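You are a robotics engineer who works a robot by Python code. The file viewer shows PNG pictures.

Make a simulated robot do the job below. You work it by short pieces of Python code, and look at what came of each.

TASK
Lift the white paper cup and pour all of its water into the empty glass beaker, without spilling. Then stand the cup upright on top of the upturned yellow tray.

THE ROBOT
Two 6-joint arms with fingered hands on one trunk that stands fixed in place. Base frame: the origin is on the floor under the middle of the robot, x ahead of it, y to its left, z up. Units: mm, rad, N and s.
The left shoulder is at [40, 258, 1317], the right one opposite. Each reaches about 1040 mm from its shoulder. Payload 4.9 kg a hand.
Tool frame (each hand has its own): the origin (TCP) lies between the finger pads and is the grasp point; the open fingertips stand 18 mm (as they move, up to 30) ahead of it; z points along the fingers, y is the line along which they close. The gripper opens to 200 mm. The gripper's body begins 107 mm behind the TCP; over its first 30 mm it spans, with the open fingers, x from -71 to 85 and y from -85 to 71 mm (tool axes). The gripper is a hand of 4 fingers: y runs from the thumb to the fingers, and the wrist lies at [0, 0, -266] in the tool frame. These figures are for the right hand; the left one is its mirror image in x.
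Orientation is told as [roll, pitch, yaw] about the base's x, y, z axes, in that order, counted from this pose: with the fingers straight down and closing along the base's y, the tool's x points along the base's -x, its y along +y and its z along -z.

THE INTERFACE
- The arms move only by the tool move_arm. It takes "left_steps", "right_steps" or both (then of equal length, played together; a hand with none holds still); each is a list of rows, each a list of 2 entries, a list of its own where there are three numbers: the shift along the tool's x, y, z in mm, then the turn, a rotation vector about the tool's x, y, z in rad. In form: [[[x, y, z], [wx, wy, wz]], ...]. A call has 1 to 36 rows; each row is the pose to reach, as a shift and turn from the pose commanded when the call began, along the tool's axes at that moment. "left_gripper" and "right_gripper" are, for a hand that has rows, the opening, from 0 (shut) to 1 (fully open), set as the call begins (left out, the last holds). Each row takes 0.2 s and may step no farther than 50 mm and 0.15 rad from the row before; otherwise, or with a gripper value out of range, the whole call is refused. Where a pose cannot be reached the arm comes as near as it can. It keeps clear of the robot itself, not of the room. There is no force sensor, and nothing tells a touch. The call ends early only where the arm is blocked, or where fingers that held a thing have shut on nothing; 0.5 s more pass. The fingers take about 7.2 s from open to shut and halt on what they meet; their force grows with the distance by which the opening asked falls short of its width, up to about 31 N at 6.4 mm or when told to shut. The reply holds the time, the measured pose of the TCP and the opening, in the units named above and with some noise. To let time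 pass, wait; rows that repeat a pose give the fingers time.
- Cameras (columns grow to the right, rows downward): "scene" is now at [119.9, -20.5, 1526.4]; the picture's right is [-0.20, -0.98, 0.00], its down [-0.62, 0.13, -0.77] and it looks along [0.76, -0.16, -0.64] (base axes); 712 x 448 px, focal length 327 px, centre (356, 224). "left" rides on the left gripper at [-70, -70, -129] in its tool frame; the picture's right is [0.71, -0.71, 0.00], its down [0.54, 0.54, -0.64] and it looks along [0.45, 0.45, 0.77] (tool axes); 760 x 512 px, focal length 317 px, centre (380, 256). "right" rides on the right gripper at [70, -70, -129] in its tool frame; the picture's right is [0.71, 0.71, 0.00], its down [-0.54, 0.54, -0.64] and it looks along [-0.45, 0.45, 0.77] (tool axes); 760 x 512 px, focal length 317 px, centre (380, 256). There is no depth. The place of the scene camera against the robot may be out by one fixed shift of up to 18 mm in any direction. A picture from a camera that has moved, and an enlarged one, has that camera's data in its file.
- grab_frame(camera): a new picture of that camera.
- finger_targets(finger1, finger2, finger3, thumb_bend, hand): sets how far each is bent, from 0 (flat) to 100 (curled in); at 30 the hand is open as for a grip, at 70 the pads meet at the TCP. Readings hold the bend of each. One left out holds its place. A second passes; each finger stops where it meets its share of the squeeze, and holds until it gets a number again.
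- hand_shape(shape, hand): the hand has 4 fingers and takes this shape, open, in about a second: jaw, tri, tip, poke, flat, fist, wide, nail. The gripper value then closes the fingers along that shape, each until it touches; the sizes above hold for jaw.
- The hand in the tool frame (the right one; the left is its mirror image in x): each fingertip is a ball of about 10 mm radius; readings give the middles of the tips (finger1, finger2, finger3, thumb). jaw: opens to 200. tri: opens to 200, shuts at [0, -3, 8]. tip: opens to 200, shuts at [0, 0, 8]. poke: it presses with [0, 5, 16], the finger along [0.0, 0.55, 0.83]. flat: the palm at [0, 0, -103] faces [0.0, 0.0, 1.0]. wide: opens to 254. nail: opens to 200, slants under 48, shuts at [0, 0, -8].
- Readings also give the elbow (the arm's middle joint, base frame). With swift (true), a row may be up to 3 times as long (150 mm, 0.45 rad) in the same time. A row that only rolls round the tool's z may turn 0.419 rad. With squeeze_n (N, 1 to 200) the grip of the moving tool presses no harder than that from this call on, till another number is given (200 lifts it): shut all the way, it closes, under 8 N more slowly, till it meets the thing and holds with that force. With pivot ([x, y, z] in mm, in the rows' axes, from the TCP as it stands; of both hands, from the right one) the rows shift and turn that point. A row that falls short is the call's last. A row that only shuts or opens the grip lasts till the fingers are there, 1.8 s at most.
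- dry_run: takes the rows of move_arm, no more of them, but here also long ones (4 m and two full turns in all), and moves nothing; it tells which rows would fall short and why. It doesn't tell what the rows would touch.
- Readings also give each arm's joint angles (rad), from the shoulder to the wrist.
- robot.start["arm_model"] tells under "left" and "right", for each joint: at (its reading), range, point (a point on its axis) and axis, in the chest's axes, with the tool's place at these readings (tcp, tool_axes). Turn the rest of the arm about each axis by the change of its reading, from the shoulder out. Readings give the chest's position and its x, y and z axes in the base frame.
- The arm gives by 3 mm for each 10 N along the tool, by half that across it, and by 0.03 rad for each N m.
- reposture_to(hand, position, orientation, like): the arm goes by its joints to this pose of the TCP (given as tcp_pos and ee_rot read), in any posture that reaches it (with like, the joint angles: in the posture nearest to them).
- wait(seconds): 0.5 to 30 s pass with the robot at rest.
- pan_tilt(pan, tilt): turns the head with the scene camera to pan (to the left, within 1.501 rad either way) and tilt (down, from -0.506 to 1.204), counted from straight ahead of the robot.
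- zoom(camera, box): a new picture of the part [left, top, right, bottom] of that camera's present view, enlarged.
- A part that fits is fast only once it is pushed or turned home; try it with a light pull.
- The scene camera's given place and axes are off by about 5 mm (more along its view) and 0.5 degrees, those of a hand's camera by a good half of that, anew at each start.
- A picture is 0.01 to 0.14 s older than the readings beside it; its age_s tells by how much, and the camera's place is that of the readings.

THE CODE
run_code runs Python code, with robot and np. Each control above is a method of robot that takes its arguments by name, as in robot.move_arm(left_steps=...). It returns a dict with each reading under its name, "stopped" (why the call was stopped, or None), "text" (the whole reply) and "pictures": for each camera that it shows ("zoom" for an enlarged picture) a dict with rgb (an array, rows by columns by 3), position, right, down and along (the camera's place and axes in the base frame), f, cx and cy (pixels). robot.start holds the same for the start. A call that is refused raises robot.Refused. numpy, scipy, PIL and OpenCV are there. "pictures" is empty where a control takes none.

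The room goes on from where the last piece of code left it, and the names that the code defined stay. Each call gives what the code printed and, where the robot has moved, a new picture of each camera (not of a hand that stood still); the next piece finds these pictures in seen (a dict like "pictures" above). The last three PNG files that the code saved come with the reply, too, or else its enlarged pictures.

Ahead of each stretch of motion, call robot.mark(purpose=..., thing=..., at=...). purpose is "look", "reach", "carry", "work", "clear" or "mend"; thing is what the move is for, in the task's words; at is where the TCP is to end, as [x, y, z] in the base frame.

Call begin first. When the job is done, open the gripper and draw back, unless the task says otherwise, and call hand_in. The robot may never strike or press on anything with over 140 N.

Request:
begin()

```text
The code runs in /workdir/runs/start0.
time: 0.0
left_tcp_pos: [758.5, 72.2, 1192.9]
left_ee_rot: [0.002, -0.003, -0.363]
left_opening: 199.7
left_shape: jaw
left_bend: [30.0, 30.0, 30.0, 30.0]
left_fingertips: [[-109.7, 0.3, 7.8], [-0.2, 110.3, 7.2], [110.1, 0.4, 8.1], [-0.5, -110.2, 7.9]]
left_joint angles: [1.45, -0.264, 0.0, 0.588, 1.19, -2.787, 2.679]
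left_elbow: [401.5, 162.6, 1308.2]
right_tcp_pos: [351.5, -400.4, 1301.0]
right_ee_rot: [-0.001, 0.002, -0.363]
right_opening: 199.9
right_shape: jaw
right_bend: [30.0, 30.0, 30.0, 30.0]
right_fingertips: [[109.1, -0.1, 8.5], [-0.7, 108.7, 8.2], [-108.9, -0.4, 7.2], [-0.7, -110.6, 7.4]]
right_joint angles: [0.389, 2.246, 0.0, 2.152, -1.421, 1.908, 1.763]
right_elbow: [-18.2, -548.2, 1545.2]
chest position: [-0.2, 0.5, 1316.5]
chest axes: [[1.0, 0.0, 0.0], [0.0, 1.0, 0.0], [0.0, 0.0, 1.0]]
head pan, tilt: [-0.202, 0.689]
at 0 s; pictures: scene, right, left
```

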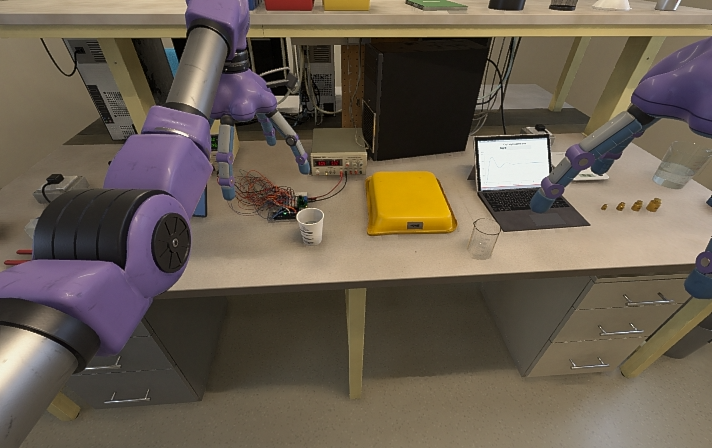

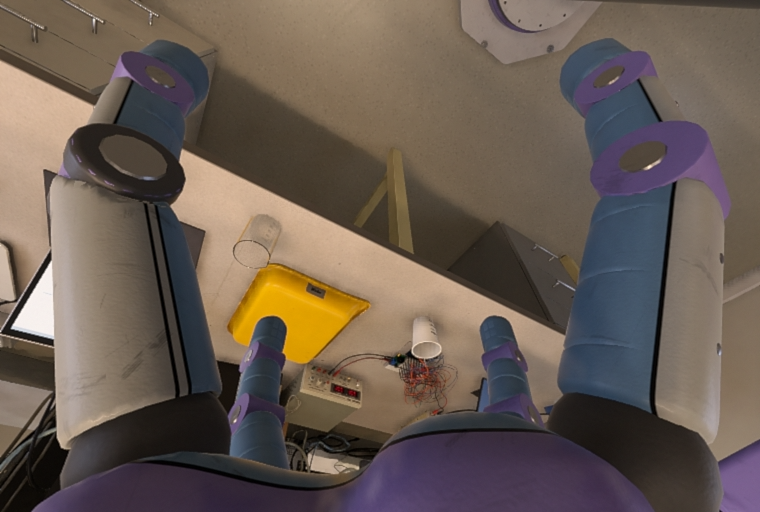

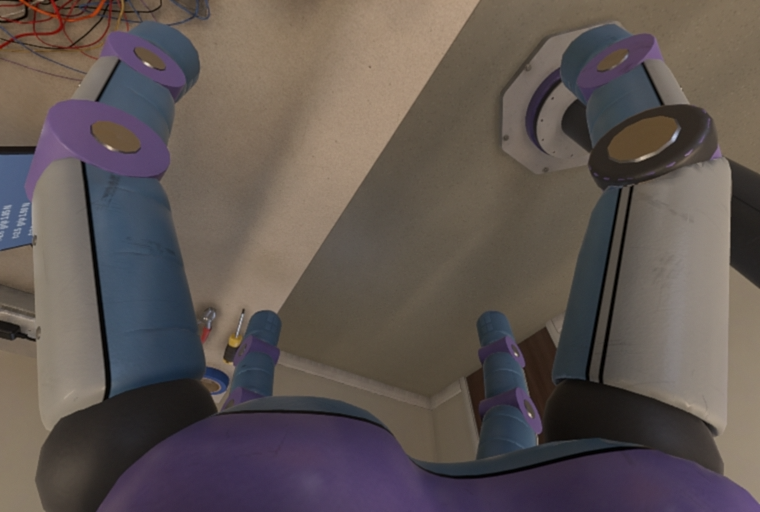

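```python
from PIL import Image
import json
print(robot.start.keys())
print(robot.start['arm_model'])
for k,v in robot.start['pictures'].items():
    print(k,{a:b for a,b in v.items() if a!='rgb'})
Z={}
def zm(cam,box,name):
    r=robot.zoom(camera=cam,box=box)
    p=r['pictures']['zoom']; Z[name]=p
    Image.fromarray(p['rgb']).save(name+'.png')
    print(name,p['rgb'].shape,{a:b for a,b in p.items() if a!='rgb'})
    return p
zm('scene',[270,190,350,260],'s_cup')
zm('scene',[440,200,530,275],'s_beak')
zm('scene',[350,160,470,250],'s_tray')
```

```text
dict_keys(['stopped', 'text', 'time', 'left_tcp_pos', 'left_ee_rot', 'left_opening', 'left_shape', 'left_bend', 'left_fingertips', 'left_joint angles', 'left_elbow', 'right_tcp_pos', 'right_ee_rot', 'right_opening', 'right_shape', 'right_bend', 'right_fingertips', 'right_joint angles', 'right_elbow', 'chest position', 'chest axes', 'head pan, tilt', 'pictures', 'arm_model'])
{'left': {'at': [1.45037, -0.2632, 0.0, 0.58853, 1.18979, -2.78659, 2.67873], 'range': [[-1.15192, 2.96706], [-0.40143, 2.56563], [0.0, 0.0], [0.03491, 2.51327], [-2.86234, 2.86234], [-2.86234, 2.86234], [-3.00197, 3.00197]], 'point': [[40.0, 181.6, 0.0], [40.0, 258.1, 0.0], [147.3, 229.0, -13.0], [401.6, 161.0, -10.7], [525.8, 128.8, 18.0], [759.5, 70.2, 141.0], [759.7, 70.3, 86.0]], 'axis': [[0.0, -1.0, 0.0], [0.1201, 0.0, 0.9928], [0.0, 0.0, 0.0], [-0.2582, -0.9656, 0.0312], [-0.864, 0.2164, -0.4547], [-0.8628, -0.0866, 0.4981], [-0.0023, -0.0008, 1.0]], 'slides': [False, False, False, False, False, False, False], 'tcp': [760.1, 70.4, -124.7], 'tool_axes': [[-0.9348, 0.3553, -0.0018], [0.3553, 0.9348, 0.0016], [0.0023, 0.0008, -1.0]]}, 'right': {'at': [0.38851, 2.24659, 0.0, 2.15269, -1.42122, 1.90834, 1.76208], 'range': [[-1.15192, 2.96706], [-0.40143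, 2.56563], [0.0, 0.0], [0.03491, 2.51327], [-2.86234, 2.86234], [-2.86234, 2.86234], [-3.00197, 3.00197]], 'point': [[40.0, -181.7, 0.0], [40.0, -258.1, 0.0], [13.5, -345.5, 64.8], [-18.1, -549.3, 228.4], [107.1, -516.0, 250.9], [351.5, -400.0, 250.4], [351.5, -400.0, 195.4]], 'axis': [[0.0, -1.0, 0.0], [-0.9255, 0.0, -0.3788], [0.0, 0.0, 0.0], [-0.2955, 0.6255, 0.7221], [0.9034, 0.4289, -0.0018], [0.1476, 0.8533, -0.5001], [0.0, 0.0001, -1.0]], 'slides': [False, False, False, False, False, False, False], 'tcp': [351.5, -400.0, -15.3], 'tool_axes': [[-0.935, 0.3546, 0.0], [0.3546, 0.935, 0.0001], [0.0, 0.0001, -1.0]]}}
scene {'position': array([ 119.9,  -20.5, 1526.4]), 'right': array([-0.2015, -0.9795,  0.    ]), 'down': array([-0.623 ,  0.1281, -0.7717]), 'along': array([ 0.7559, -0.1555, -0.636 ]), 'f': 326.9, 'cx': 356.0, 'cy': 224.0, 'age_s': 0.024}
right {'position': array([ 261.4, -442. , 1431. ]), 'right': array([-0.4103,  0.9119,  0.0011]), 'down': array([0.699 , 0.3137, 0.6427]), 'along': array([ 0.5857,  0.2645, -0.7661]), 'f': 317.3, 'cx': 380.0, 'cy': 256.0, 'age_s': 0.046}
left {'position': array([ 798.6,  -20.2, 1321.6]), 'right': array([-0.9123, -0.4094, -0.0019]), 'down': array([-0.3144,  0.6976,  0.6439]), 'along': array([-0.2623,  0.588 , -0.7652]), 'f': 317.3, 'cx': 380.0, 'cy': 256.0, 'age_s': 0.046}
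s_cup (448, 712, 3) {'position': array([ 119.9,  -20.5, 1526.4]), 'right': array([-0.2015, -0.9795,  0.    ]), 'down': array([-0.623 ,  0.1281, -0.7717]), 'along': array([ 0.7559, -0.1555, -0.636 ]), 'f': 2091.9, 'cx': 650.4, 'cy': 217.6, 'age_s': 0.024}
s_beak (448, 712, 3) {'position': array([ 119.9,  -20.5, 1526.4]), 'right': array([-0.2015, -0.9795,  0.    ]), 'down': array([-0.623 ,  0.1281, -0.7717]), 'along': array([ 0.7559, -0.1555, -0.636 ]), 'f': 1952.4, 'cx': -414.6, 'cy': 143.4, 'age_s': 0.024}
s_tray (448, 712, 3) {'position': array([ 119.9,  -20.5, 1526.4]), 'right': array([-0.2015, -0.9795,  0.    ]), 'down': array([-0.623 ,  0.1281, -0.7717]), 'along': array([ 0.7559, -0.1555, -0.636 ]), 'f': 1627.0, 'cx': 87.2, 'cy': 318.6, 'age_s': 0.024}
at 0 s; pictures: s_cup.png, s_beak.png, s_tray.png
```

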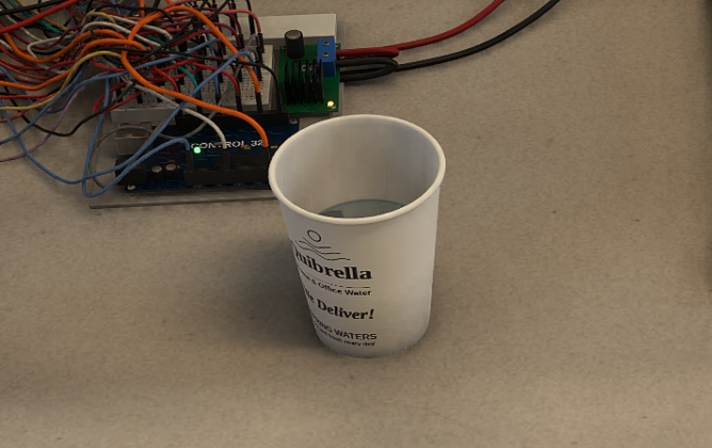

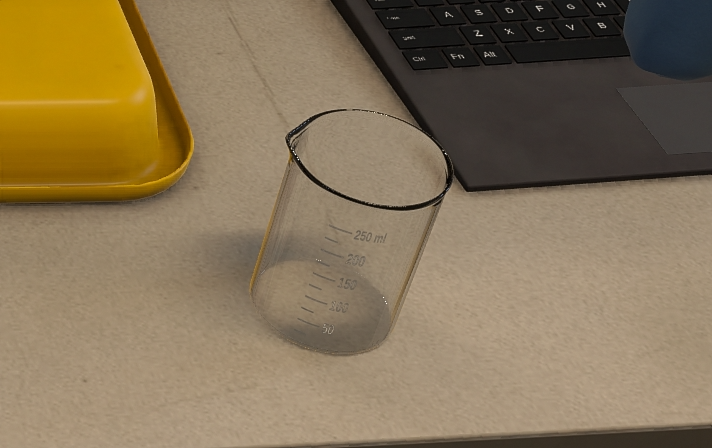

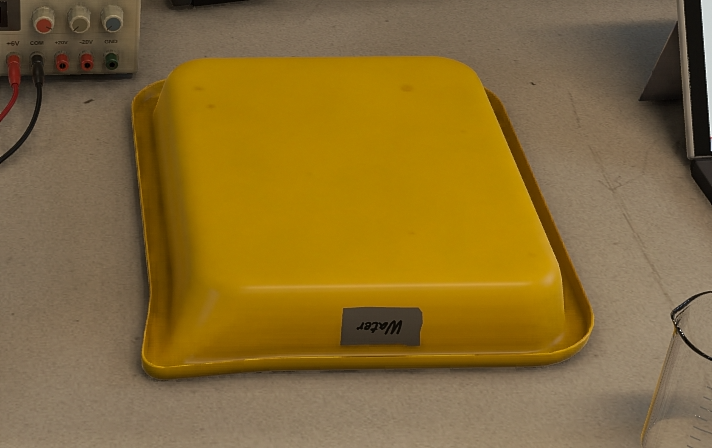

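```python
zm('right',[385,305,475,370],'r_cup')
zm('right',[215,205,305,275],'r_beak')
zm('right',[215,250,385,375],'r_tray')
```

```text
r_cup (512, 760, 3) {'position': array([ 261.4, -442. , 1431. ]), 'right': array([-0.4103,  0.9119,  0.0011]), 'down': array([0.699 , 0.3137, 0.6427]), 'along': array([ 0.5857,  0.2645, -0.7661]), 'f': 2499.6, 'cx': -13.8, 'cy': -386.0, 'age_s': 0.046}
r_beak (512, 760, 3) {'position': array([ 261.4, -442. , 1431. ]), 'right': array([-0.4103,  0.9119,  0.0011]), 'down': array([0.699 , 0.3137, 0.6427]), 'along': array([ 0.5857,  0.2645, -0.7661]), 'f': 2321.1, 'cx': 1257.7, 'cy': 373.0, 'age_s': 0.046}
r_tray (512, 760, 3) {'position': array([ 261.4, -442. , 1431. ]), 'right': array([-0.4103,  0.9119,  0.0011]), 'down': array([0.699 , 0.3137, 0.6427]), 'along': array([ 0.5857,  0.2645, -0.7661]), 'f': 1299.8, 'cx': 707.7, 'cy': 24.6, 'age_s': 0.046}
at 0 s; pictures: r_cup.png, r_beak.png, r_tray.png
```

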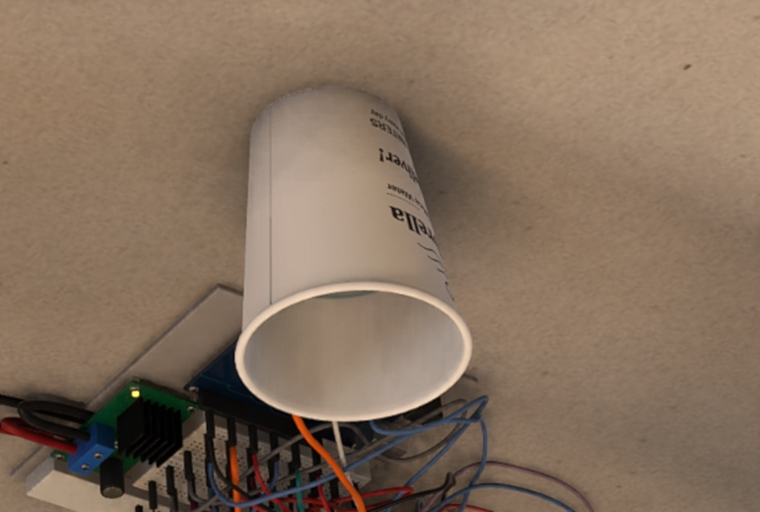

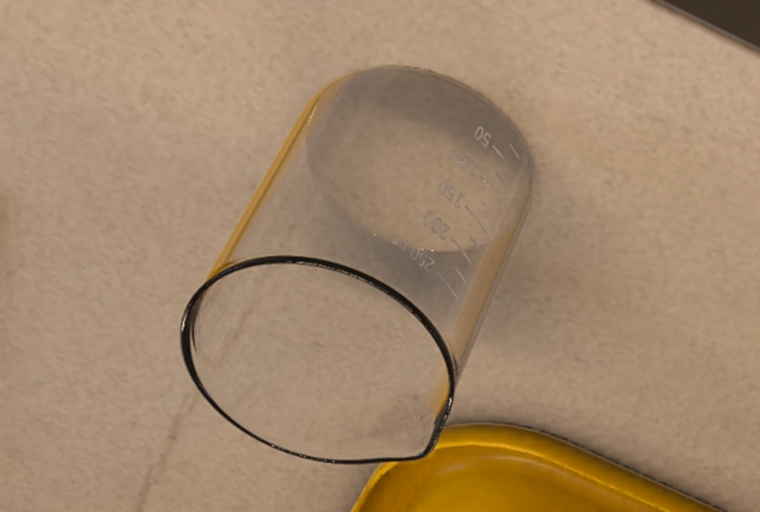

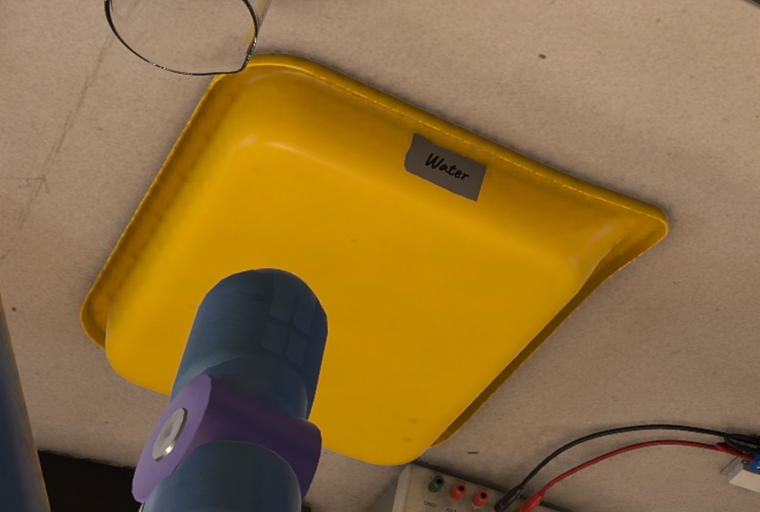

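```python
from scipy.optimize import least_squares
from scipy.spatial.transform import Rotation as Rot
import cv2
np.set_printoptions(precision=3,suppress=True,linewidth=160)
def ray(p,uv):
    d=np.array(p['along'])+np.array(p['right'])*(uv[0]-p['cx'])/p['f']+np.array(p['down'])*(uv[1]-p['cy'])/p['f']
    return np.array(p['position'],float),d/np.linalg.norm(d)
def tri(*obs):
    A=np.zeros((3,3));b=np.zeros(3);R=[]
    for p,uv in obs:
        o,d=ray(p,uv);M=np.eye(3)-np.outer(d,d);A+=M;b+=M@o;R.append((o,M))
    x=np.linalg.solve(A,b)
    return x,[round(float(np.linalg.norm(M@(x-o))),1) for o,M in R]
def proj(p,X):
    X=np.atleast_2d(X)-p['position']
    z=X@p['along']
    return np.c_[p['cx']+p['f']*(X@p['right'])/z,p['cy']+p['f']*(X@p['down'])/z]
def onz(p,uv,z):
    o,d=ray(p,uv);return o+d*(z-o[2])/d[2]
pairs=[('led','s_cup',(331,104),'r_cup',(135.5,393)),
('lTL','s_tray',(343,308),'r_tray',(477,200)),('lTR','s_tray',(420,308),'r_tray',(406,170)),
('lBL','s_tray',(341,345),'r_tray',(486,166)),('lBR','s_tray',(420,345),'r_tray',(414,134)),
('sp1','s_tray',(197,88),'r_tray',(407,439)),('sp2','s_tray',(211,106),'r_tray',(413,421)),('sp3','s_tray',(411,232),'r_tray',(353,240)),
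('stain','s_tray',(88,101),'r_tray',(472,452)),('spout','s_beak',(287,136),'r_beak',(428,456))]
for n,a,ua,b,ub in pairs: print(n,*tri((Z[a],ua),(Z[b],ub)))
def circ(c,r,n=360):
    t=np.linspace(0,2*np.pi,n);return np.c_[c[0]+r*np.cos(t),c[1]+r*np.sin(t),np.full(n,c[2])]
def fitcirc(obs,x0):
    def f(x):
        res=[]
        for p,pts in obs:
            for uv in pts:
                X=onz(p,uv,x[2]);res.append(np.hypot(X[0]-x[0],X[1]-x[1])-x[3])
        return res
    s=least_squares(f,x0);return s.x,np.round(s.fun,1)
cup_s=[(269,174),(446,164),(362,114),(352,225),(300,131),(415,124),(424,201),(290,209)]
cup_r=[(235,358),(472,345),(350,282),(352,421),(270,308),(440,303),(445,393),(265,398)]
print(fitcirc([(Z['s_cup'],cup_s),(Z['r_cup'],cup_r)],[700,-50,950,35]))
bk_s=[(355,109),(454,173),(390,210),(320,186),(420,129),(440,198),(320,114)]
bk_r=[(181,335),(285,256),(455,380),(335,464),(230,424),(390,286),(215,275)]
print(fitcirc([(Z['s_beak'],bk_s),(Z['r_beak'],bk_r)],[600,-400,950,35]))
bb_s=[(251,292),(340,355),(388,335),(280,333)]
bb_r=[(400,66),(532,170),(490,102),(350,76)]
print(fitcirc([(Z['s_beak'],bb_s),(Z['r_beak'],bb_r)],[600,-400,850,35]))
cb_s=[(370,358),(325,346),(420,340),(400,353)]
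cb_r=[(330,85),(255,120),(280,97),(395,108)]
print(fitcirc([(Z['s_cup'],cb_s),(Z['r_cup'],cb_r)],[700,-50,850,25]))
```

```text
led [1021.617  -34.652  876.213] [2.2, 2.2]
lTL [ 846.098 -329.213  900.197] [2.2, 2.2]
lTR [ 836.881 -375.25   900.723] [2.8, 2.8]
lBL [ 840.661 -328.494  875.854] [2.8, 2.8]
lBR [ 831.149 -376.341  876.098] [3.2, 3.2]
sp1 [1091.485 -300.692  912.779] [2.0, 2.0]
sp2 [1064.173 -303.626  914.64 ] [2.5, 2.5]
sp3 [ 894.681 -389.274  914.117] [2.5, 2.5]
stain [1165.893 -236.118  864.617] [2.0, 2.0]
spout [ 733.856 -473.641  963.38 ] [2.7, 2.7]
(array([-547.614, -280.523, 1470.885,  783.15 ]), array([ 1.5, -1.8,  3.4, -3.5,  3.6,  1.5, -3.6, -1.2, -2.3,  2.3,  2.3, -2.5,  0.1,  3.1,  0.2, -3.2]))
(array([ 719.609, -507.626,  955.96 ,   35.716]), array([-3.3,  2.6,  3.9,  0.4, -0.7,  3.6, -4.8, -0.1, -3.9, -0.8,  4.9,  4.4, -3.3, -2.9]))
(array([-532340.203,  261336.36 ,     864.766,  593876.101]), array([ 17.3, -16.3,   3.2,  -8.3,   0.2,  -0.2,  -9.9,  14. ]))
(array([846.765,   6.719, 742.107, 137.176]), array([-10.7,  -2.6,   9.6,  -3.3, -12.5,  18. ,   0.2,   1.3]))
at 0 s; pictures: none, as the robot has not moved
```

```python
def fitcirc_z(p,pts,z):
    P=np.array([onz(p,uv,z) for uv in pts])
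    s=least_squares(lambda x:np.hypot(P[:,0]-x[0],P[:,1]-x[1])-x[2],[*P.mean(0)[:2],30]);return s.x,np.round(s.fun,1)
for z in (945,955,965,975):
    print(z,'cup',fitcirc_z(Z['s_cup'],cup_s,z)[0],fitcirc_z(Z['r_cup'],cup_r,z)[0],'beak',fitcirc_z(Z['s_beak'],bk_s,z)[0],fitcirc_z(Z['r_beak'],bk_r,z)[0])
for z in (855,865,875):
    print(z,'cup',fitcirc_z(Z['s_cup'],cb_s,z)[0],fitcirc_z(Z['r_cup'],cb_r,z)[0],'beak',fitcirc_z(Z['s_beak'],bb_s,z)[0],fitcirc_z(Z['r_beak'],bb_r,z)[0])
zm('scene',[200,110,330,210],'s_lh')
zm('scene',[510,140,712,310],'s_rh')
zm('scene',[200,130,600,310],'s_all')
```

```text
945 cup [872.204 -40.758  39.946] [879.497 -27.026  39.999] beak [ 726.997 -518.051   36.15 ] [ 734.859 -508.501   36.748]
955 cup [859.264 -40.409  39.259] [866.779 -35.565  39.176] beak [ 716.555 -509.493   35.528] [ 725.117 -507.133   35.992]
965 cup [846.325 -40.061  38.572] [854.061 -44.103  38.353] beak [ 706.113 -500.935   34.906] [ 715.375 -505.764   35.236]
975 cup [833.385 -39.712  37.885] [841.343 -52.642  37.53 ] beak [ 695.671 -492.377   34.285] [ 705.633 -504.396   34.48 ]
855 cup [871.546 -40.125  28.865] [876.559 -28.63   27.732] beak [ 722.779 -514.212   33.478] [ 728.585 -507.067   32.916]
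865 cup [860.351 -39.832  28.435] [865.879 -35.807  27.251] beak [ 713.799 -506.858   32.98 ] [ 720.474 -505.938   32.345]
875 cup [849.156 -39.54   28.005] [855.199 -42.983  26.77 ] beak [ 704.82  -499.505   32.481] [ 712.363 -504.808   31.773]
s_lh (448, 712, 3) {'position': array([ 119.9,  -20.5, 1526.4]), 'right': array([-0.202, -0.98 ,  0.   ]), 'down': array([-0.623,  0.128, -0.772]), 'along': array([ 0.756, -0.155, -0.636]), 'f': 1464.3, 'cx': 763.7, 'cy': 510.7, 'age_s': 0.024}
s_rh (448, 712, 3) {'position': array([ 119.9,  -20.5, 1526.4]), 'right': array([-0.202, -0.98 ,  0.   ]), 'down': array([-0.623,  0.128, -0.772]), 'along': array([ 0.756, -0.155, -0.636]), 'f': 861.4, 'cx': -226.2, 'cy': 221.4, 'age_s': 0.024}
s_all (448, 712, 3) {'position': array([ 119.9,  -20.5, 1526.4]), 'right': array([-0.202, -0.98 ,  0.   ]), 'down': array([-0.623,  0.128, -0.772]), 'along': array([ 0.756, -0.155, -0.636]), 'f': 581.8, 'cx': 277.7, 'cy': 231.1, 'age_s': 0.024}
at 0 s; pictures: s_lh.png, s_rh.png, s_all.png
```

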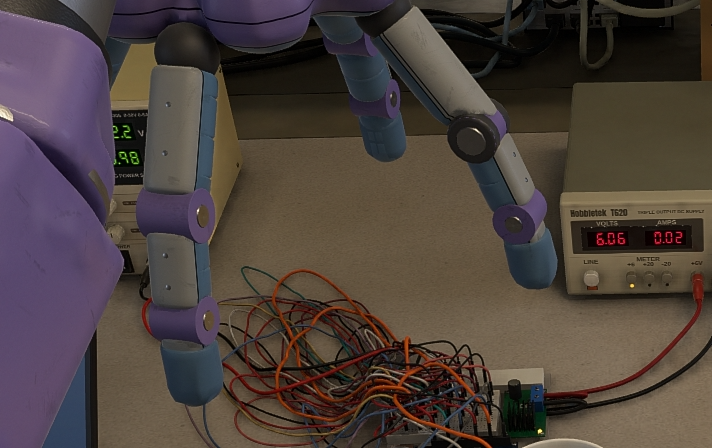

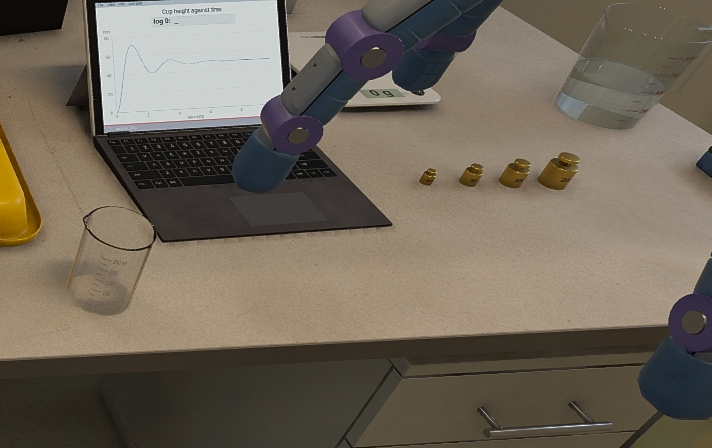

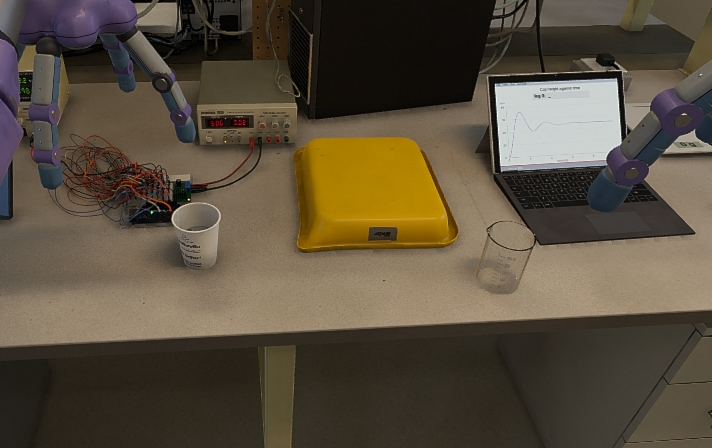

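```python
R0=np.diag([-1.,1,-1])
def Rrpy(r): return Rot.from_euler('xyz',r).as_matrix()@R0
def rpy(R): return Rot.from_matrix(R@R0.T).as_euler('xyz')
S=robot.start
for h,zn in (('left','s_lh'),('right','s_rh')):
    R=Rrpy(S[h+'_ee_rot']);t=np.array(S[h+'_tcp_pos'])
    tips=np.array(S[h+'_fingertips'])@R.T+t
    print(h,tips,proj(Z[zn],tips))
    im=Z[zn]['rgb'].copy()
    for X,uv in zip(tips,proj(Z[zn],tips)):
        r=10*Z[zn]['f']/((X-Z[zn]['position'])@Z[zn]['along'])
        cv2.circle(im,(int(uv[0]),int(uv[1])),int(r),(255,0,0),1)
    Image.fromarray(im).save(zn+'_o.png')
AM=S['arm_model'];CH=np.array([0,0,1317.])
def fk(h,q,pts=False):
    m=AM[h];R=np.eye(3);t=np.zeros(3);P=[]
    for i in range(7):
        a=np.array(m['axis'][i],float);p=np.array(m['point'][i],float)
        P.append(R@p+t+CH)
        if np.linalg.norm(a)<.5: continue
        Ri=Rot.from_rotvec(a/np.linalg.norm(a)*(q[i]-m['at'][i])).as_matrix()
        t=R@(p-Ri@p)+t;R=R@Ri
    T=R@np.array(m['tcp'])+t+CH;RT=R@np.array(m['tool_axes']).T
    return (T,RT,np.array(P)) if pts else (T,RT)
for h in ('left','right'): print(fk(h,S[h+'_joint angles'],True))
for uv in [(165,291),(400,279),(690,265)]: print(onz(S['pictures']['scene'],uv,865))
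```

```text
left [[ 861.185   33.535 1185.43 ]
 [ 797.877  175.247 1185.921]
 [ 655.746  111.675 1184.471]
 [ 719.866  -30.99  1184.781]] [[378.392 145.436]
 [ 75.458 228.657]
 [186.119 381.694]
 [522.81  267.9  ]]
right [[ 249.455 -361.756 1292.718]
 [ 390.733 -299.034 1292.69 ]
 [ 453.145 -439.444 1293.583]
 [ 312.866 -504.043 1293.709]] [[659.745 382.125]
 [247.744 169.163]
 [409.42   70.252]
 [788.558 215.349]]
(array([ 759.823,   69.871, 1191.856]), array([[-0.935,  0.356,  0.001],
       [ 0.356,  0.935,  0.001],
       [-0.001,  0.001, -1.   ]]), array([[  40.   ,  181.6  , 1317.   ],
       [  40.   ,  258.1  , 1317.   ],
       [ 147.272,  228.914, 1303.963],
       [ 401.519,  160.712, 1306.176],
       [ 525.718,  128.41 , 1334.765],
       [ 759.479,   69.615, 1457.556],
       [ 759.626,   69.727, 1402.556]]))
(array([ 351.771, -400.017, 1301.965]), array([[-0.935,  0.356,  0.001],
       [ 0.356,  0.935,  0.001],
       [-0.001,  0.001, -1.   ]]), array([[  40.   , -181.7  , 1317.   ],
       [  40.   , -258.1  , 1317.   ],
       [  13.488, -345.541, 1381.739],
       [ -18.147, -549.438, 1545.212],
       [ 107.042, -516.189, 1567.853],
       [ 351.474, -400.256, 1567.665],
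       [ 351.535, -400.206, 1512.665]]))
[741.141 348.486 865.   ]
[ 658.772 -250.041  865.   ]
[  545.816 -1049.63    865.   ]
at 0 s; pictures: s_lh_o.png, s_rh_o.png
```

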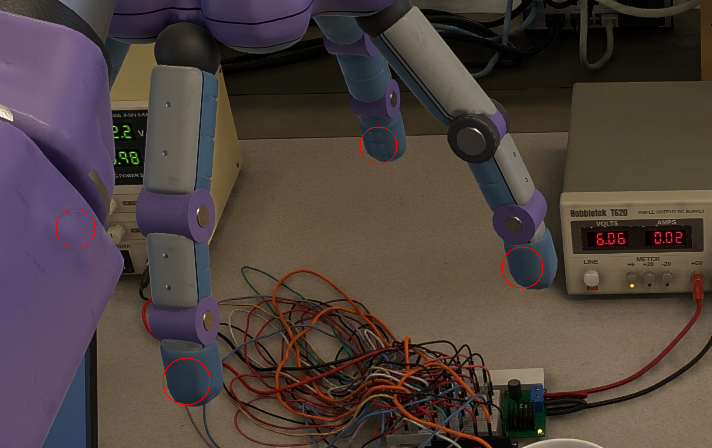

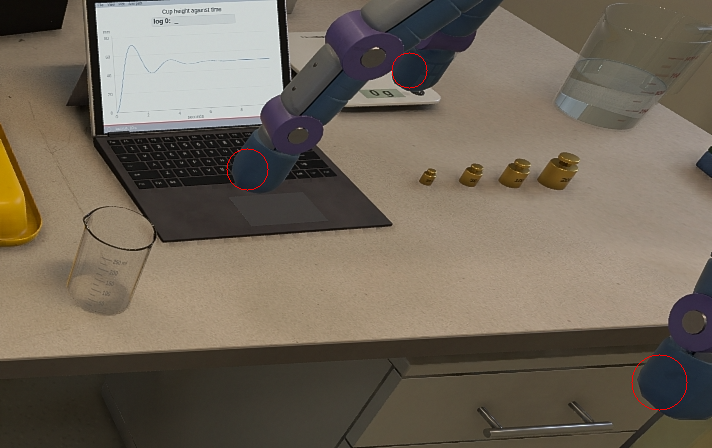

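```python
def ik(h,T,R,q0):
    idx=[0,1,3,4,5,6];rg=np.array(AM[h]['range'])[idx]
    def f(x):
        q=np.zeros(7);q[idx]=x;t,r=fk(h,q)
        return np.r_[(t-T)/200,Rot.from_matrix(r@R.T).as_rotvec()]
    x0=np.clip(np.array(q0)[idx],rg[:,0]+1e-4,rg[:,1]-1e-4)
    s=least_squares(f,x0,bounds=(rg[:,0],rg[:,1]));q=np.zeros(7);q[idx]=s.x
    return q,np.linalg.norm(s.fun)
d2r=np.pi/180
def Rz(a): return Rot.from_rotvec([0,0,a]).as_matrix()
def Rg(psi,th): return Rrpy([0,-th*d2r,psi*d2r])
def interp(T0,Ra,T1,Rb,n):
    w=Rot.from_matrix(Rb@Ra.T).as_rotvec()
    return [(T0+(T1-T0)*s,Rot.from_rotvec(w*s).as_matrix()@Ra) for s in np.linspace(0,1,n+1)[1:]]
def follow(path,q,every=3):
    for i,(T,R) in enumerate(path):
        q,e=ik('right',T,R,q)
        if i%every==every-1 or i==len(path)-1 or e>.01:
            P=fk('right',q,True)[2];print(i,T.round(),q.round(2),round(e,3),'elb',P[3].round(),'wr',P[5].round())
    return q
# water level
for z in (900,905,910,915,920):
    a=onz(Z['s_cup'],(365,198),z);b=onz(Z['r_cup'],(345,298),z)
    print(z,np.hypot(a[0]-853,a[1]+40),np.hypot(b[0]-860.5,b[1]+40))
for uv in [(215,283),(550,278),(470,60),(185,60)]: print(onz(Z['s_tray'],uv,914))
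cup=np.array([860,-40,867.]);bk=np.array([720,-506,959.])
th=35;RG=Rg(45,th);pin=cup+[0,0,57];TG=pin-18*RG[:,2]
T0=np.array(S['right_tcp_pos']);Ra=Rrpy(S['right_ee_rot'])
q=follow(interp(T0,Ra,TG-110*RG[:,2],RG,15)+[(TG,RG)],S['right_joint angles'])
qG=q
# cup frame = base axes at grasp
def pourpose(al,daz,lip,phi=122):
    dc=(45+180-phi)*d2r
    d=np.array([np.cos(daz*d2r),np.sin(daz*d2r),0]);ax=np.cross([0,0,1],d)
    Rc=Rot.from_rotvec(ax*al*d2r).as_matrix()@Rz(daz*d2r-dc)
    lipc=cup+[39*np.cos(dc),39*np.sin(dc),93]
    return lip+Rc@(TG-lipc),Rc@RG
for daz in (103,125,150):
    print('daz',daz)
    lip=bk+[0,0,25]
    p=interp(TG+[0,0,60],RG,*pourpose(20,daz,lip+[0,0,80]),9)+[pourpose(a,daz,lip) for a in range(30,121,10)]
    q=follow(p,qG)
for psi in (0,20,45):
    R=Rg(psi,th);print(psi);follow([(np.array([930,-358,914+57])-18*R[:,2],R)],qG)
```

```text
336603134 41.76773954951196
915 34.4505585406628 34.443420984138534
920 28.183898125368124 27.119338916567827
[ 865.43  -253.191  914.   ]
[ 829.001 -454.736  914.   ]
[1083.232 -505.221  914.   ]
[1125.34  -300.535  914.   ]
2 [ 443. -339. 1247.] [ 0.1   2.57  0.    2.15 -0.95  1.23  1.69] 0.029 elb [  41. -461. 1632.] wr [ 406. -358. 1509.]
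3 [ 473. -318. 1228.] [ 0.04  2.57  0.    2.15 -0.87  1.06  1.65] 0.084 elb [  60. -461. 1631.] wr [ 417. -357. 1485.]
4 [ 504. -298. 1210.] [-0.03  2.57  0.    2.15 -0.79  0.9   1.6 ] 0.14 elb [  81. -461. 1629.] wr [ 428. -358. 1460.]
5 [ 534. -277. 1192.] [-0.1   2.57  0.    2.14 -0.7   0.74  1.51] 0.2 elb [ 104. -461. 1625.] wr [ 439. -359. 1433.]
6 [ 565. -256. 1174.] [-0.18  2.57  0.    2.13 -0.56  0.58  1.37] 0.263 elb [ 128. -461. 1619.] wr [ 450. -362. 1405.]
7 [ 595. -236. 1156.] [-0.26  2.57  0.    2.11 -0.33  0.44  1.13] 0.333 elb [ 153. -461. 1611.] wr [ 462. -366. 1375.]
8 [ 625. -215. 1138.] [-0.35  2.57  0.    2.08  0.03  0.34  0.72] 0.411 elb [ 179. -461. 1600.] wr [ 472. -372. 1345.]
9 [ 656. -195. 1120.] [-0.44  2.57  0.    2.04  0.53  0.32  0.15] 0.499 elb [ 203. -461. 1586.] wr [ 482. -378. 1314.]
10 [ 686. -174. 1101.] [-0.52  2.57  0.    2.01  0.92  0.37 -0.36] 0.6 elb [ 225. -461. 1571.] wr [ 491. -386. 1284.]
11 [ 717. -154. 1083.] [-0.6   2.57  0.    1.97  1.12  0.47 -0.71] 0.715 elb [ 244. -461. 1556.] wr [ 499. -394. 1256.]
12 [ 747. -133. 1065.] [-0.67  2.57  0.    1.93  1.22  0.56 -0.94] 0.845 elb [ 261. -461. 1541.] wr [ 505. -403. 1231.]
13 [ 778. -112. 1047.] [-0.73  2.57  0.    1.89  1.25  0.65 -1.1 ] 0.988 elb [ 273. -461. 1528.] wr [ 510. -411. 1210.]
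14 [ 808.  -92. 1029.] [-0.78  2.57  0.    1.85  1.27  0.73 -1.23] 1.142 elb [ 284. -461. 1516.] wr [ 514. -418. 1193.]
15 [853. -47. 939.] [-0.92  2.57  0.    1.8   1.32  0.81 -1.38] 1.519 elb [ 308. -461. 1481.] wr [ 508. -428. 1137.]
daz 103
0 [ 838. -104. 1005.] [-0.84  2.57  0.    1.79  1.28  0.74 -1.27] 1.222 elb [ 294. -461. 1503.] wr [ 525. -431. 1179.]
1 [ 824. -160. 1012.] [-0.84  2.57  0.    1.75  1.23  0.68 -1.22] 0.998 elb [ 294. -461. 1502.] wr [ 537. -441. 1186.]
2 [ 809. -217. 1019.] [-0.84  2.57  0.    1.7   1.16  0.61 -1.12] 0.785 elb [ 294. -461. 1502.] wr [ 550. -452. 1196.]
3 [ 795. -273. 1026.] [-0.83  2.57  0.    1.65  1.02  0.53 -0.96] 0.587 elb [ 293. -461. 1504.] wr [ 564. -463. 1211.]
4 [ 780. -330. 1032.] [-0.82  2.57  0.    1.59  0.77  0.46 -0.71] 0.404 elb [ 292. -461. 1506.] wr [ 579. -476. 1228.]
5 [ 766. -386. 1039.] [-0.82  2.57  0.    1.52  0.41  0.45 -0.37] 0.238 elb [ 291. -461. 1507.] wr [ 594. -490. 1249.]
6 [ 751. -443. 1046.] [-0.82  2.57  0.    1.44  0.04  0.5  -0.07] 0.087 elb [ 291. -461. 1506.] wr [ 609. -508. 1269.]
8 [ 723. -556. 1059.] [-0.79  2.42  0.    1.33 -0.36  0.63  0.04] 0.0 elb [ 262. -504. 1492.] wr [ 597. -586. 1291.]
11 [ 722. -552. 1004.] [-0.85  2.57  0.    1.62 -2.15  0.39  1.82] 0.003 elb [ 297. -461. 1498.] wr [ 569. -470. 1206.]
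12 [ 721. -548. 1012.] [-0.84  2.57  0.    1.71 -2.56  0.57  2.04] 0.068 elb [ 295. -461. 1501.] wr [ 548. -450. 1192.]
13 [ 719. -542. 1019.] [-0.85  2.57  0.    1.78 -2.82  0.77  2.09] 0.135 elb [ 296. -461. 1499.] wr [ 527. -434. 1174.]
14 [ 718. -536. 1024.] [-0.83  2.57  0.    1.82 -2.86  0.87  1.98] 0.219 elb [ 294. -461. 1503.] wr [ 518. -426. 1175.]
15 [ 716. -529. 1028.] [-0.81  2.57  0.    1.84 -2.86  0.93  1.86] 0.334 elb [ 290. -461. 1508.] wr [ 514. -421. 1180.]
16 [ 714. -521. 1031.] [-0.79  2.57  0.    1.86 -2.86  0.98  1.74] 0.463 elb [ 286. -461. 1513.] wr [ 510. -416. 1185.]
17 [ 713. -513. 1033.] [-0.78  2.57  0.    1.88 -2.86  1.01  1.63] 0.599 elb [ 283. -461. 1517.] wr [ 506. -412. 1190.]
18 [ 711. -504. 1033.] [-0.76  2.57  0.    1.9  -2.86  1.04  1.52] 0.74 elb [ 280. -461. 1521.] wr [ 503. -408. 1195.]
daz 125
0 [ 840. -103. 1005.] [-0.84  2.57  0.    1.78  1.26  0.75 -1.29] 1.227 elb [ 295. -461. 1502.] wr [ 527. -433. 1178.]
1 [ 828. -159. 1012.] [-0.85  2.57  0.    1.73  1.2   0.7  -1.25] 1.007 elb [ 296. -461. 1500.] wr [ 541. -445. 1185.]
2 [ 815. -215. 1019.] [-0.85  2.57  0.    1.67  1.1   0.66 -1.18] 0.799 elb [ 297. -461. 1498.] wr [ 556. -458. 1194.]
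3 [ 803. -271. 1026.] [-0.86  2.57  0.    1.6   0.94  0.62 -1.05] 0.604 elb [ 298. -461. 1497.] wr [ 573. -474. 1208.]
4 [ 791. -327. 1032.] [-0.87  2.57  0.    1.51  0.7   0.6  -0.87] 0.424 elb [ 300. -461. 1495.] wr [ 592. -492. 1224.]
5 [ 778. -383. 1039.] [-0.88  2.57  0.    1.41  0.42  0.64 -0.68] 0.262 elb [ 302. -461. 1491.] wr [ 611. -514. 1244.]
6 [ 766. -439. 1046.] [-0.91  2.57  0.    1.28  0.17  0.75 -0.56] 0.116 elb [ 307. -461. 1484.] wr [ 632. -540. 1265.]
8 [ 741. -551. 1059.] [-0.97  2.48  0.    1.04 -0.11  0.99 -0.65] 0.0 elb [ 301. -487. 1458.] wr [ 636. -627. 1291.]
11 [ 739. -548. 1004.] [-0.86  2.45  0.    1.53 -1.57  0.07  0.98] 0.0 elb [ 278. -496. 1480.] wr [ 567. -528. 1206.]
13 [ 733. -540. 1019.] [-0.84  2.52  0.    1.7  -2.86  0.51  1.97] 0.089 elb [ 288. -474. 1496.] wr [ 542. -462. 1189.]
14 [ 729. -534. 1024.] [-0.83  2.57  0.    1.75 -2.86  0.65  1.88] 0.185 elb [ 294. -461. 1503.] wr [ 537. -441. 1188.]
15 [ 725. -528. 1028.] [-0.81  2.57  0.    1.79 -2.86  0.72  1.76] 0.309 elb [ 289. -461. 1510.] wr [ 530. -432. 1193.]
16 [ 720. -522. 1031.] [-0.78  2.57  0.    1.82 -2.86  0.79  1.66] 0.445 elb [ 284. -461. 1516.] wr [ 524. -425. 1198.]
17 [ 716. -515. 1033.] [-0.76  2.57  0.    1.85 -2.86  0.83  1.57] 0.589 elb [ 280. -461. 1521.] wr [ 518. -419. 1203.]
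18 [ 711. -508. 1033.] [-0.74  2.57  0.    1.88 -2.86  0.87  1.47] 0.737 elb [ 276. -461. 1525.] wr [ 513. -413. 1208.]
daz 150
0 [ 842. -102. 1005.] [-0.84  2.57  0.    1.78  1.24  0.76 -1.32] 1.235 elb [ 295. -461. 1501.] wr [ 528. -434. 1178.]
1 [ 832. -156. 1012.] [-0.86  2.57  0.    1.71  1.16  0.73 -1.3 ] 1.024 elb [ 298. -461. 1498.] wr [ 544. -448. 1184.]
2 [ 821. -211. 1019.] [-0.87  2.57  0.    1.64  1.03  0.71 -1.25] 0.825 elb [ 300. -461. 1494.] wr [ 562. -465. 1193.]
3 [ 811. -265. 1026.] [-0.88  2.57  0.    1.55  0.86  0.71 -1.17] 0.642 elb [ 303. -461. 1490.] wr [ 581. -484. 1205.]
4 [ 800. -320. 1032.] [-0.91  2.57  0.    1.44  0.64  0.75 -1.07] 0.476 elb [ 307. -461. 1484.] wr [ 603. -507. 1220.]
5 [ 790. -375. 1039.] [-0.94  2.57  0.    1.31  0.41  0.84 -0.99] 0.332 elb [ 312. -461. 1475.] wr [ 625. -535. 1238.]
6 [ 779. -429. 1046.] [-1.    2.57  0.    1.13  0.21  1.   -0.99] 0.208 elb [ 321. -461. 1459.] wr [ 648. -569. 1257.]
7 [ 769. -484. 1053.] [-1.09  2.57  0.    0.91  0.05  1.22 -1.07] 0.106 elb [ 333. -461. 1432.] wr [ 669. -608. 1275.]
8 [ 758. -538. 1059.] [-1.15  2.55  0.    0.75 -0.09  1.37 -1.17] 0.068 elb [ 337. -465. 1413.] wr [ 676. -639. 1294.]
9 [ 758. -538.  988.] [-1.15  2.53  0.    0.95  0.11  0.99 -1.25] 0.045 elb [ 332. -473. 1411.] wr [ 649. -622. 1219.]
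11 [ 754. -536. 1004.] [-0.96  2.43  0.    1.31  0.41  0.47 -1.53] 0.0 elb [ 290. -502. 1453.] wr [ 590. -591. 1206.]
13 [ 746. -531. 1019.] [-0.86  2.32  0.    1.55  1.7   0.3  -3.  ] 0.036 elb [ 254. -532. 1456.] wr [ 533. -563. 1173.]
14 [ 740. -528. 1024.] [-0.86  2.27  0.    1.53  1.54  0.39 -3.  ] 0.174 elb [ 243. -545. 1448.] wr [ 524. -581. 1168.]
15 [ 734. -524. 1028.] [-0.84  2.21  0.    1.53  1.38  0.45 -3.  ] 0.314 elb [ 228. -557. 1441.] wr [ 514. -597. 1166.]
16 [ 727. -520. 1031.] [-0.78  2.13  0.    1.55  1.22  0.47 -3.  ] 0.456 elb [ 202. -575. 1433.] wr [ 499. -611. 1169.]
17 [ 720. -516. 1033.] [-0.07  0.78  0.    1.69 -0.54 -0.12 -2.41] 0.0 elb [  55. -521. 1051.] wr [ 454. -512. 1034.]
18 [ 712. -512. 1033.] [-0.07  0.71  0.    1.62 -2.14 -0.21 -0.92] 0.0 elb [  52. -501. 1032.] wr [ 449. -509.  994.]
0
0 [ 920. -358.  986.] [-1.03  2.57  0.    1.37  1.31  0.54 -0.56] 0.848 elb [ 325. -461. 1450.] wr [ 603. -522. 1170.]
20
0 [ 920. -362.  986.] [-1.07  2.57  0.    1.28  1.12  0.67 -0.66] 0.788 elb [ 331. -461. 1437.] wr [ 614. -540. 1167.]
45
0 [ 923. -365.  986.] [-1.13  2.57  0.    1.16  0.91  0.85 -0.84] 0.789 elb [ 337. -461. 1420.] wr [ 629. -563. 1168.]
at 0 s; pictures: none, as the robot has not moved
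```

```python
rng=np.random.default_rng(0)
def allik(h,T,R,n=40):
    rg=np.array(AM[h]['range']);out=[]
    for i in range(n):
        q,e=ik(h,T,R,rng.uniform(rg[:,0],rg[:,1]))
        if e<1e-3 and all(np.abs(q-o).max()>.05 for o in out): out.append(q)
    return out
def show(name,T,R,h='right'):
    print(name,T.round(),rpy(R).round(2))
    for q in allik(h,T,R):
        P=fk(h,q,True)[2];print('   ',q.round(2),'elb',P[3].round(),'wr',P[5].round())
show('start',T0,Ra)
show('pre',TG-110*RG[:,2],RG)
show('grasp',TG,RG)
for a in (0,55,110): show('pour%d'%a,*pourpose(a,110,bk+[0,0,25]))
R=Rg(30,th);show('place',np.array([930,-358,914+57])-18*R[:,2],R)
def rows_from(Tc,Rc,path):
    return [[(Rc.T@(T-Tc)).tolist(),Rot.from_matrix(Rc.T@R).as_rotvec().tolist()] for T,R in path]
r=robot.dry_run(right_steps=rows_from(T0,Ra,interp(T0,Ra,TG-110*RG[:,2],RG,15)));print(r['text'])
```

```text
start [ 352. -400. 1301.] [-0.    0.   -0.36]
    [ 0.39  2.24  0.    2.15 -1.42  1.91  1.76] elb [ -17. -550. 1545.] wr [ 352. -400. 1567.]
pre [ 808.  -92. 1029.] [ 0.   -0.61  0.79]
    [ 0.82 -0.11  0.    1.24  2.83  1.93  0.3 ] elb [ 334. -217. 1089.] wr [ 700. -200. 1247.]
    [ 0.82 -0.11  0.    1.24  0.94 -1.93 -1.59] elb [ 334. -217. 1089.] wr [ 700. -200. 1246.]
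grasp [853. -47. 939.] [ 0.   -0.61  0.79]
    [ 0.91 -0.16  0.    0.84  0.73 -1.52 -1.83] elb [ 350. -200. 1115.] wr [ 745. -155. 1156.]
pour0 [ 727. -551.  963.] [ 0.   -0.61  0.91]
    [ 0.84  0.66  0.    0.8  -2.74  1.93 -0.35] elb [ 281. -487. 1144.] wr [ 633. -671. 1180.]
    [ 0.84  0.66  0.    0.8   1.65 -1.93 -2.24] elb [ 281. -487. 1144.] wr [ 633. -671. 1180.]
pour55 [ 726. -549. 1008.] [-0.77  0.03  1.15]
    [-0.85  2.55  0.    1.64  0.93 -0.4  -1.01] elb [ 294. -467. 1497.] wr [ 560. -470. 1199.]
    [-0.85  2.55  0.    1.64 -2.42  0.4   1.92] elb [ 294. -467. 1497.] wr [ 560. -470. 1199.]
    [ 0.4   0.6   0.    1.64  0.75 -1.6  -2.25] elb [ 191. -467. 1046.] wr [ 560. -470. 1199.]
pour110 [ 713. -513. 1033.] [-1.56  0.65  0.86]
    [ 0.13  0.23  0.    1.71 -0.81 -0.92 -2.36] elb [ 120. -344.  961.] wr [ 513. -340. 1034.]
    [0.13 0.23 0.   1.71 1.85 0.92 0.3 ] elb [ 120. -344.  961.] wr [ 513. -340. 1034.]
place [ 921. -363.  986.] [ 0.   -0.61  0.52]
right hand would fall short: row 3, 4, 5, 6, 7, 8, 9, 10, 11, 12, 13, 14, 15 (row 3: joint 2 at its end (1 is at the shoulder); short by 20.0 mm and 0.035 rad; another posture of the arm reaches the last pose)
right fingertips at the last pose, as now bent (base frame): [[749.0, -151.0, 961.0], [735.0, -11.0, 1024.0], [875.0, -25.0, 1087.0], [890.0, -166.0, 1024.0]]
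at 0 s; pictures: scene
```

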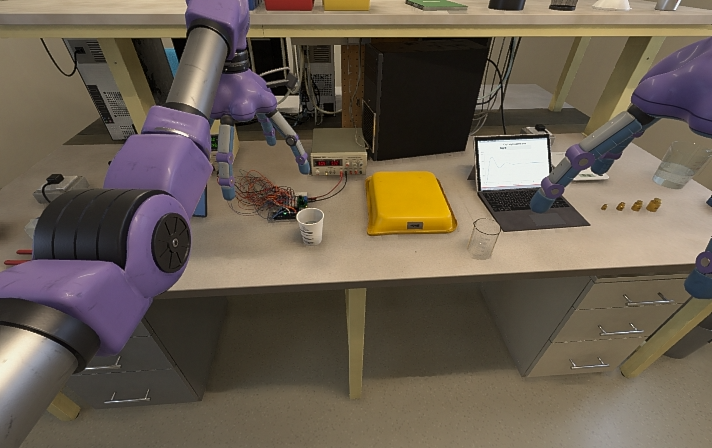

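```python
th=36;psi=45;RG=Rg(psi,th);pin=cup+[0,0,57];TG=pin-18*RG[:,2]
TP=TG-125*RG[:,2]
qP,e=ik('right',TP,RG,[0.82,-0.11,0,1.24,0.94,-1.93,-1.59]);print(TP,qP,e)
qG,e=ik('right',TG,RG,qP);print(qG,e)
qs=np.array(S['right_joint angles'])
tipsO=np.array(S['right_fingertips'])
for s in np.linspace(0,1,11):
    T,R,P=fk('right',qs+(qP-qs)*s,True);u=(TP-T0)/np.linalg.norm(TP-T0);dv=(T-T0)-u*((T-T0)@u)
    print(round(s,1),T.round(),R[:,2].round(2),'dev',round(np.linalg.norm(dv)),'lowtip',(tipsO@R.T+T)[:,2].min().round(),'wr',P[5].round())
lip=bk+[0,0,25]
for daz in (95,115,135):
    print('daz',daz)
    p=interp(TG+[-10,-30,70],RG,*pourpose(20,daz,lip+[0,0,80]),9)+[pourpose(a,daz,lip) for a in range(30,121,10)]
    q=follow(p,qG)
for x in (915,940):
  for ps in (-5,10,25):
    R=Rg(ps,th);print(x,ps);follow([(np.array([x,-362,914+57+dz])-18*R[:,2],R) for dz in (0,50)],qG,1)
```

```text
[ 800.565  -99.435 1039.689] [ 0.803 -0.094  0.     1.294  0.983 -1.965 -1.562] 2.5969441515706887e-15
[ 0.892 -0.153  0.     0.863  0.742 -1.511 -1.838] 9.015035502534855e-14
0.0 [ 352. -400. 1302.] [ 0.  0. -1.] dev 1 lowtip 1293.0 wr [ 351. -400. 1568.]
0.1 [ 444. -341. 1338.] [ 0.3   0.41 -0.86] dev 81 lowtip 1291.0 wr [ 364. -451. 1566.]
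0.2 [ 522. -307. 1426.] [ 0.52  0.72 -0.46] dev 198 lowtip 1334.0 wr [ 383. -498. 1549.]
0.3 [ 582. -334. 1532.] [0.65 0.76 0.06] dev 316 lowtip 1425.0 wr [ 410. -536. 1517.]
0.4 [ 636. -423. 1599.] [0.72 0.51 0.47] dev 406 lowtip 1507.0 wr [ 445. -559. 1474.]
0.5 [ 697. -533. 1586.] [0.78 0.11 0.61] dev 462 lowtip 1508.0 wr [ 489. -562. 1423.]
0.6 [ 769. -603. 1486.] [ 0.87 -0.23  0.43] dev 482 lowtip 1401.0 wr [ 538. -541. 1371.]
0.7 [ 837. -586. 1335.] [ 0.94 -0.34  0.05] dev 454 lowtip 1234.0 wr [ 588. -494. 1323.]
0.8 [ 876. -471. 1185.] [ 0.91 -0.19 -0.37] dev 357 lowtip 1083.0 wr [ 634. -422. 1284.]
0.9 [ 864. -291. 1082.] [ 0.73  0.13 -0.67] dev 195 lowtip 995.0 wr [ 671. -325. 1260.]
1.0 [ 801.  -99. 1040.] [ 0.42  0.42 -0.81] dev 0 lowtip 969.0 wr [ 690. -210. 1255.]
daz 95
2 [ 800. -237. 1025.] [ 0.77  0.12  0.    1.33  1.07 -1.99 -1.62] 0.0 elb [ 322. -302. 1075.] wr [ 681. -317. 1249.]
5 [ 758. -396. 1042.] [ 0.7   0.42  0.    1.44  1.28 -2.04 -1.63] 0.0 elb [ 284. -411. 1078.] wr [ 632. -445. 1271.]
8 [ 715. -556. 1059.] [ 0.64  0.74  0.    1.42  1.41 -1.92 -1.78] 0.0 elb [ 231. -509. 1114.] wr [ 584. -572. 1289.]
11 [ 715. -552. 1004.] [ 0.45  0.53  0.    1.62  0.69 -1.78 -1.96] 0.0 elb [ 210. -446. 1041.] wr [ 573. -452. 1206.]
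14 [ 714. -536. 1024.] [ 0.35  0.26  0.    1.69 -0.11 -1.54 -2.22] 0.0 elb [ 196. -355.  990.] wr [ 564. -351. 1143.]
17 [ 711. -512. 1033.] [ 0.26  0.09  0.    1.57 -0.97 -1.16 -2.23] 0.0 elb [ 167. -291.  966.] wr [ 559. -294. 1037.]
18 [ 711. -503. 1033.] [ 0.24  0.07  0.    1.5  -1.25 -1.1  -2.12] 0.0 elb [ 161. -284.  963.] wr [ 559. -288.  998.]
daz 115
2 [ 806. -236. 1025.] [ 0.81  0.14  0.    1.26  1.14 -1.98 -1.75] 0.0 elb [ 330. -309. 1085.] wr [ 694. -330. 1247.]
5 [ 769. -395. 1042.] [ 0.77  0.43  0.    1.3   1.39 -2.04 -1.89] 0.0 elb [ 300. -415. 1097.] wr [ 655. -472. 1269.]
8 [ 733. -554. 1059.] [ 0.78  0.7   0.    1.18  1.54 -1.99 -2.18] 0.0 elb [ 264. -498. 1137.] wr [ 614. -614. 1289.]
11 [ 731. -551. 1004.] [ 0.43  0.66  0.    1.58  0.95 -1.57 -2.35] 0.0 elb [ 192. -487. 1062.] wr [ 564. -506. 1206.]
14 [ 724. -536. 1024.] [ 0.23  0.51  0.    1.79  0.23 -1.28 -2.47] 0.0 elb [ 146. -439. 1007.] wr [ 521. -413. 1143.]
17 [ 714. -514. 1033.] [ 0.09  0.31  0.    1.75 -0.7  -0.83 -2.42] 0.0 elb [ 104. -373.  966.] wr [ 497. -361. 1037.]
18 [ 710. -506. 1033.] [ 0.07  0.27  0.    1.68 -1.1  -0.73 -2.22] 0.0 elb [  97. -359.  961.] wr [ 494. -356.  998.]
daz 135
2 [ 811. -234. 1025.] [ 0.85  0.15  0.    1.18  1.2  -1.98 -1.88] 0.0 elb [ 339. -314. 1098.] wr [ 708. -342. 1246.]
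5 [ 780. -391. 1042.] [ 0.87  0.42  0.    1.13  1.48 -2.09 -2.15] 0.0 elb [ 321. -411. 1122.] wr [ 684. -494. 1268.]
8 [ 748. -547. 1059.] [ 1.    0.63  0.    0.86  1.58 -2.13 -2.57] 0.0 elb [ 312. -476. 1181.] wr [ 658. -644. 1289.]
11 [ 746. -544. 1004.] [ 0.47  0.72  0.    1.44  1.23 -1.48 -2.81] 0.0 elb [ 197. -504. 1083.] wr [ 573. -559. 1206.]
14 [ 734. -533. 1024.] [ 0.15  0.76  0.    1.76  0.63 -0.95 -2.82] 0.0 elb [ 113. -515. 1054.] wr [ 501. -487. 1143.]
17 [ 717. -516. 1033.] [-0.03  0.62  0.    1.77 -0.47 -0.47 -2.48] 0.0 elb [  63. -474. 1012.] wr [ 461. -447. 1037.]
18 [ 711. -510. 1033.] [-0.05  0.55  0.    1.71 -1.14 -0.39 -2.03] 0.0 elb [  57. -454.  998.] wr [ 456. -442.  998.]
915 -5
0 [ 904. -361.  986.] [ 0.94  0.14  0.    0.89  0.5  -1.43 -1.16] 0.0 elb [ 358. -309. 1126.] wr [ 749. -347. 1201.]
1 [ 904. -361. 1036.] [ 0.99  0.14  0.    0.94  0.54 -1.55 -1.12] 0.0 elb [ 367. -311. 1141.] wr [ 749. -347. 1251.]
915 10
0 [ 905. -364.  986.] [ 0.97  0.2   0.    0.83  0.72 -1.43 -1.49] 0.0 elb [ 361. -332. 1138.] wr [ 751. -391. 1201.]
1 [ 905. -364. 1036.] [ 1.02  0.2   0.    0.88  0.76 -1.55 -1.42] 0.0 elb [ 368. -334. 1153.] wr [ 751. -391. 1251.]
915 25
0 [ 905. -366.  986.] [ 1.08  0.25  0.    0.63  0.91 -1.44 -1.84] 0.0 elb [ 374. -349. 1175.] wr [ 764. -432. 1201.]
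1 [ 905. -366. 1036.] [ 1.11  0.25  0.    0.69  0.94 -1.55 -1.75] 0.0 elb [ 378. -351. 1186.] wr [ 764. -432. 1251.]
940 -5
0 [ 929. -361.  986.] [ 1.06  0.13  0.    0.68  0.44 -1.32 -1.22] 0.0 elb [ 379. -306. 1164.] wr [ 774. -347. 1201.]
1 [ 929. -361. 1036.] [ 1.09  0.13  0.    0.74  0.48 -1.44 -1.17] 0.0 elb [ 384. -306. 1176.] wr [ 774. -347. 1251.]
940 10
0 [ 930. -364.  986.] [ 1.1   0.19  0.    0.59  0.66 -1.31 -1.57] 0.0 elb [ 382. -327. 1181.] wr [ 776. -391. 1201.]
1 [ 930. -364. 1036.] [ 1.13  0.19  0.    0.66  0.69 -1.43 -1.5 ] 0.0 elb [ 386. -328. 1192.] wr [ 776. -391. 1251.]
940 25
0 [ 930. -366.  986.] [ 1.32  0.23  0.    0.17  0.82 -1.19 -2.04] 0.013 elb [ 401. -342. 1260.] wr [ 785. -431. 1200.]
1 [ 930. -366. 1036.] [ 1.31  0.23  0.    0.32  0.85 -1.35 -1.92] 0.0 elb [ 400. -343. 1257.] wr [ 789. -432. 1251.]
at 0 s; pictures: none, as the robot has not moved
```

```python
TM=np.array([715,-240,1140.]);RM=Rg(35,48)
qM,e=ik('right',TM,RM,qP);print(qM,e)
robot.mark(purpose='reach',thing='white paper cup',at=TG.round().tolist())
try:
    r=robot.reposture_to(hand='right',position=TM.tolist(),orientation=rpy(RM).tolist(),like=qM.tolist());print(r['text'])
except robot.Refused as ex: print('refused',ex)
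```

```text
[ 0.595  0.32   0.     1.832  1.418 -1.997 -1.231] 8.138783511135762e-14
refused it found no way there; nothing moved
at 0 s; pictures: scene
```

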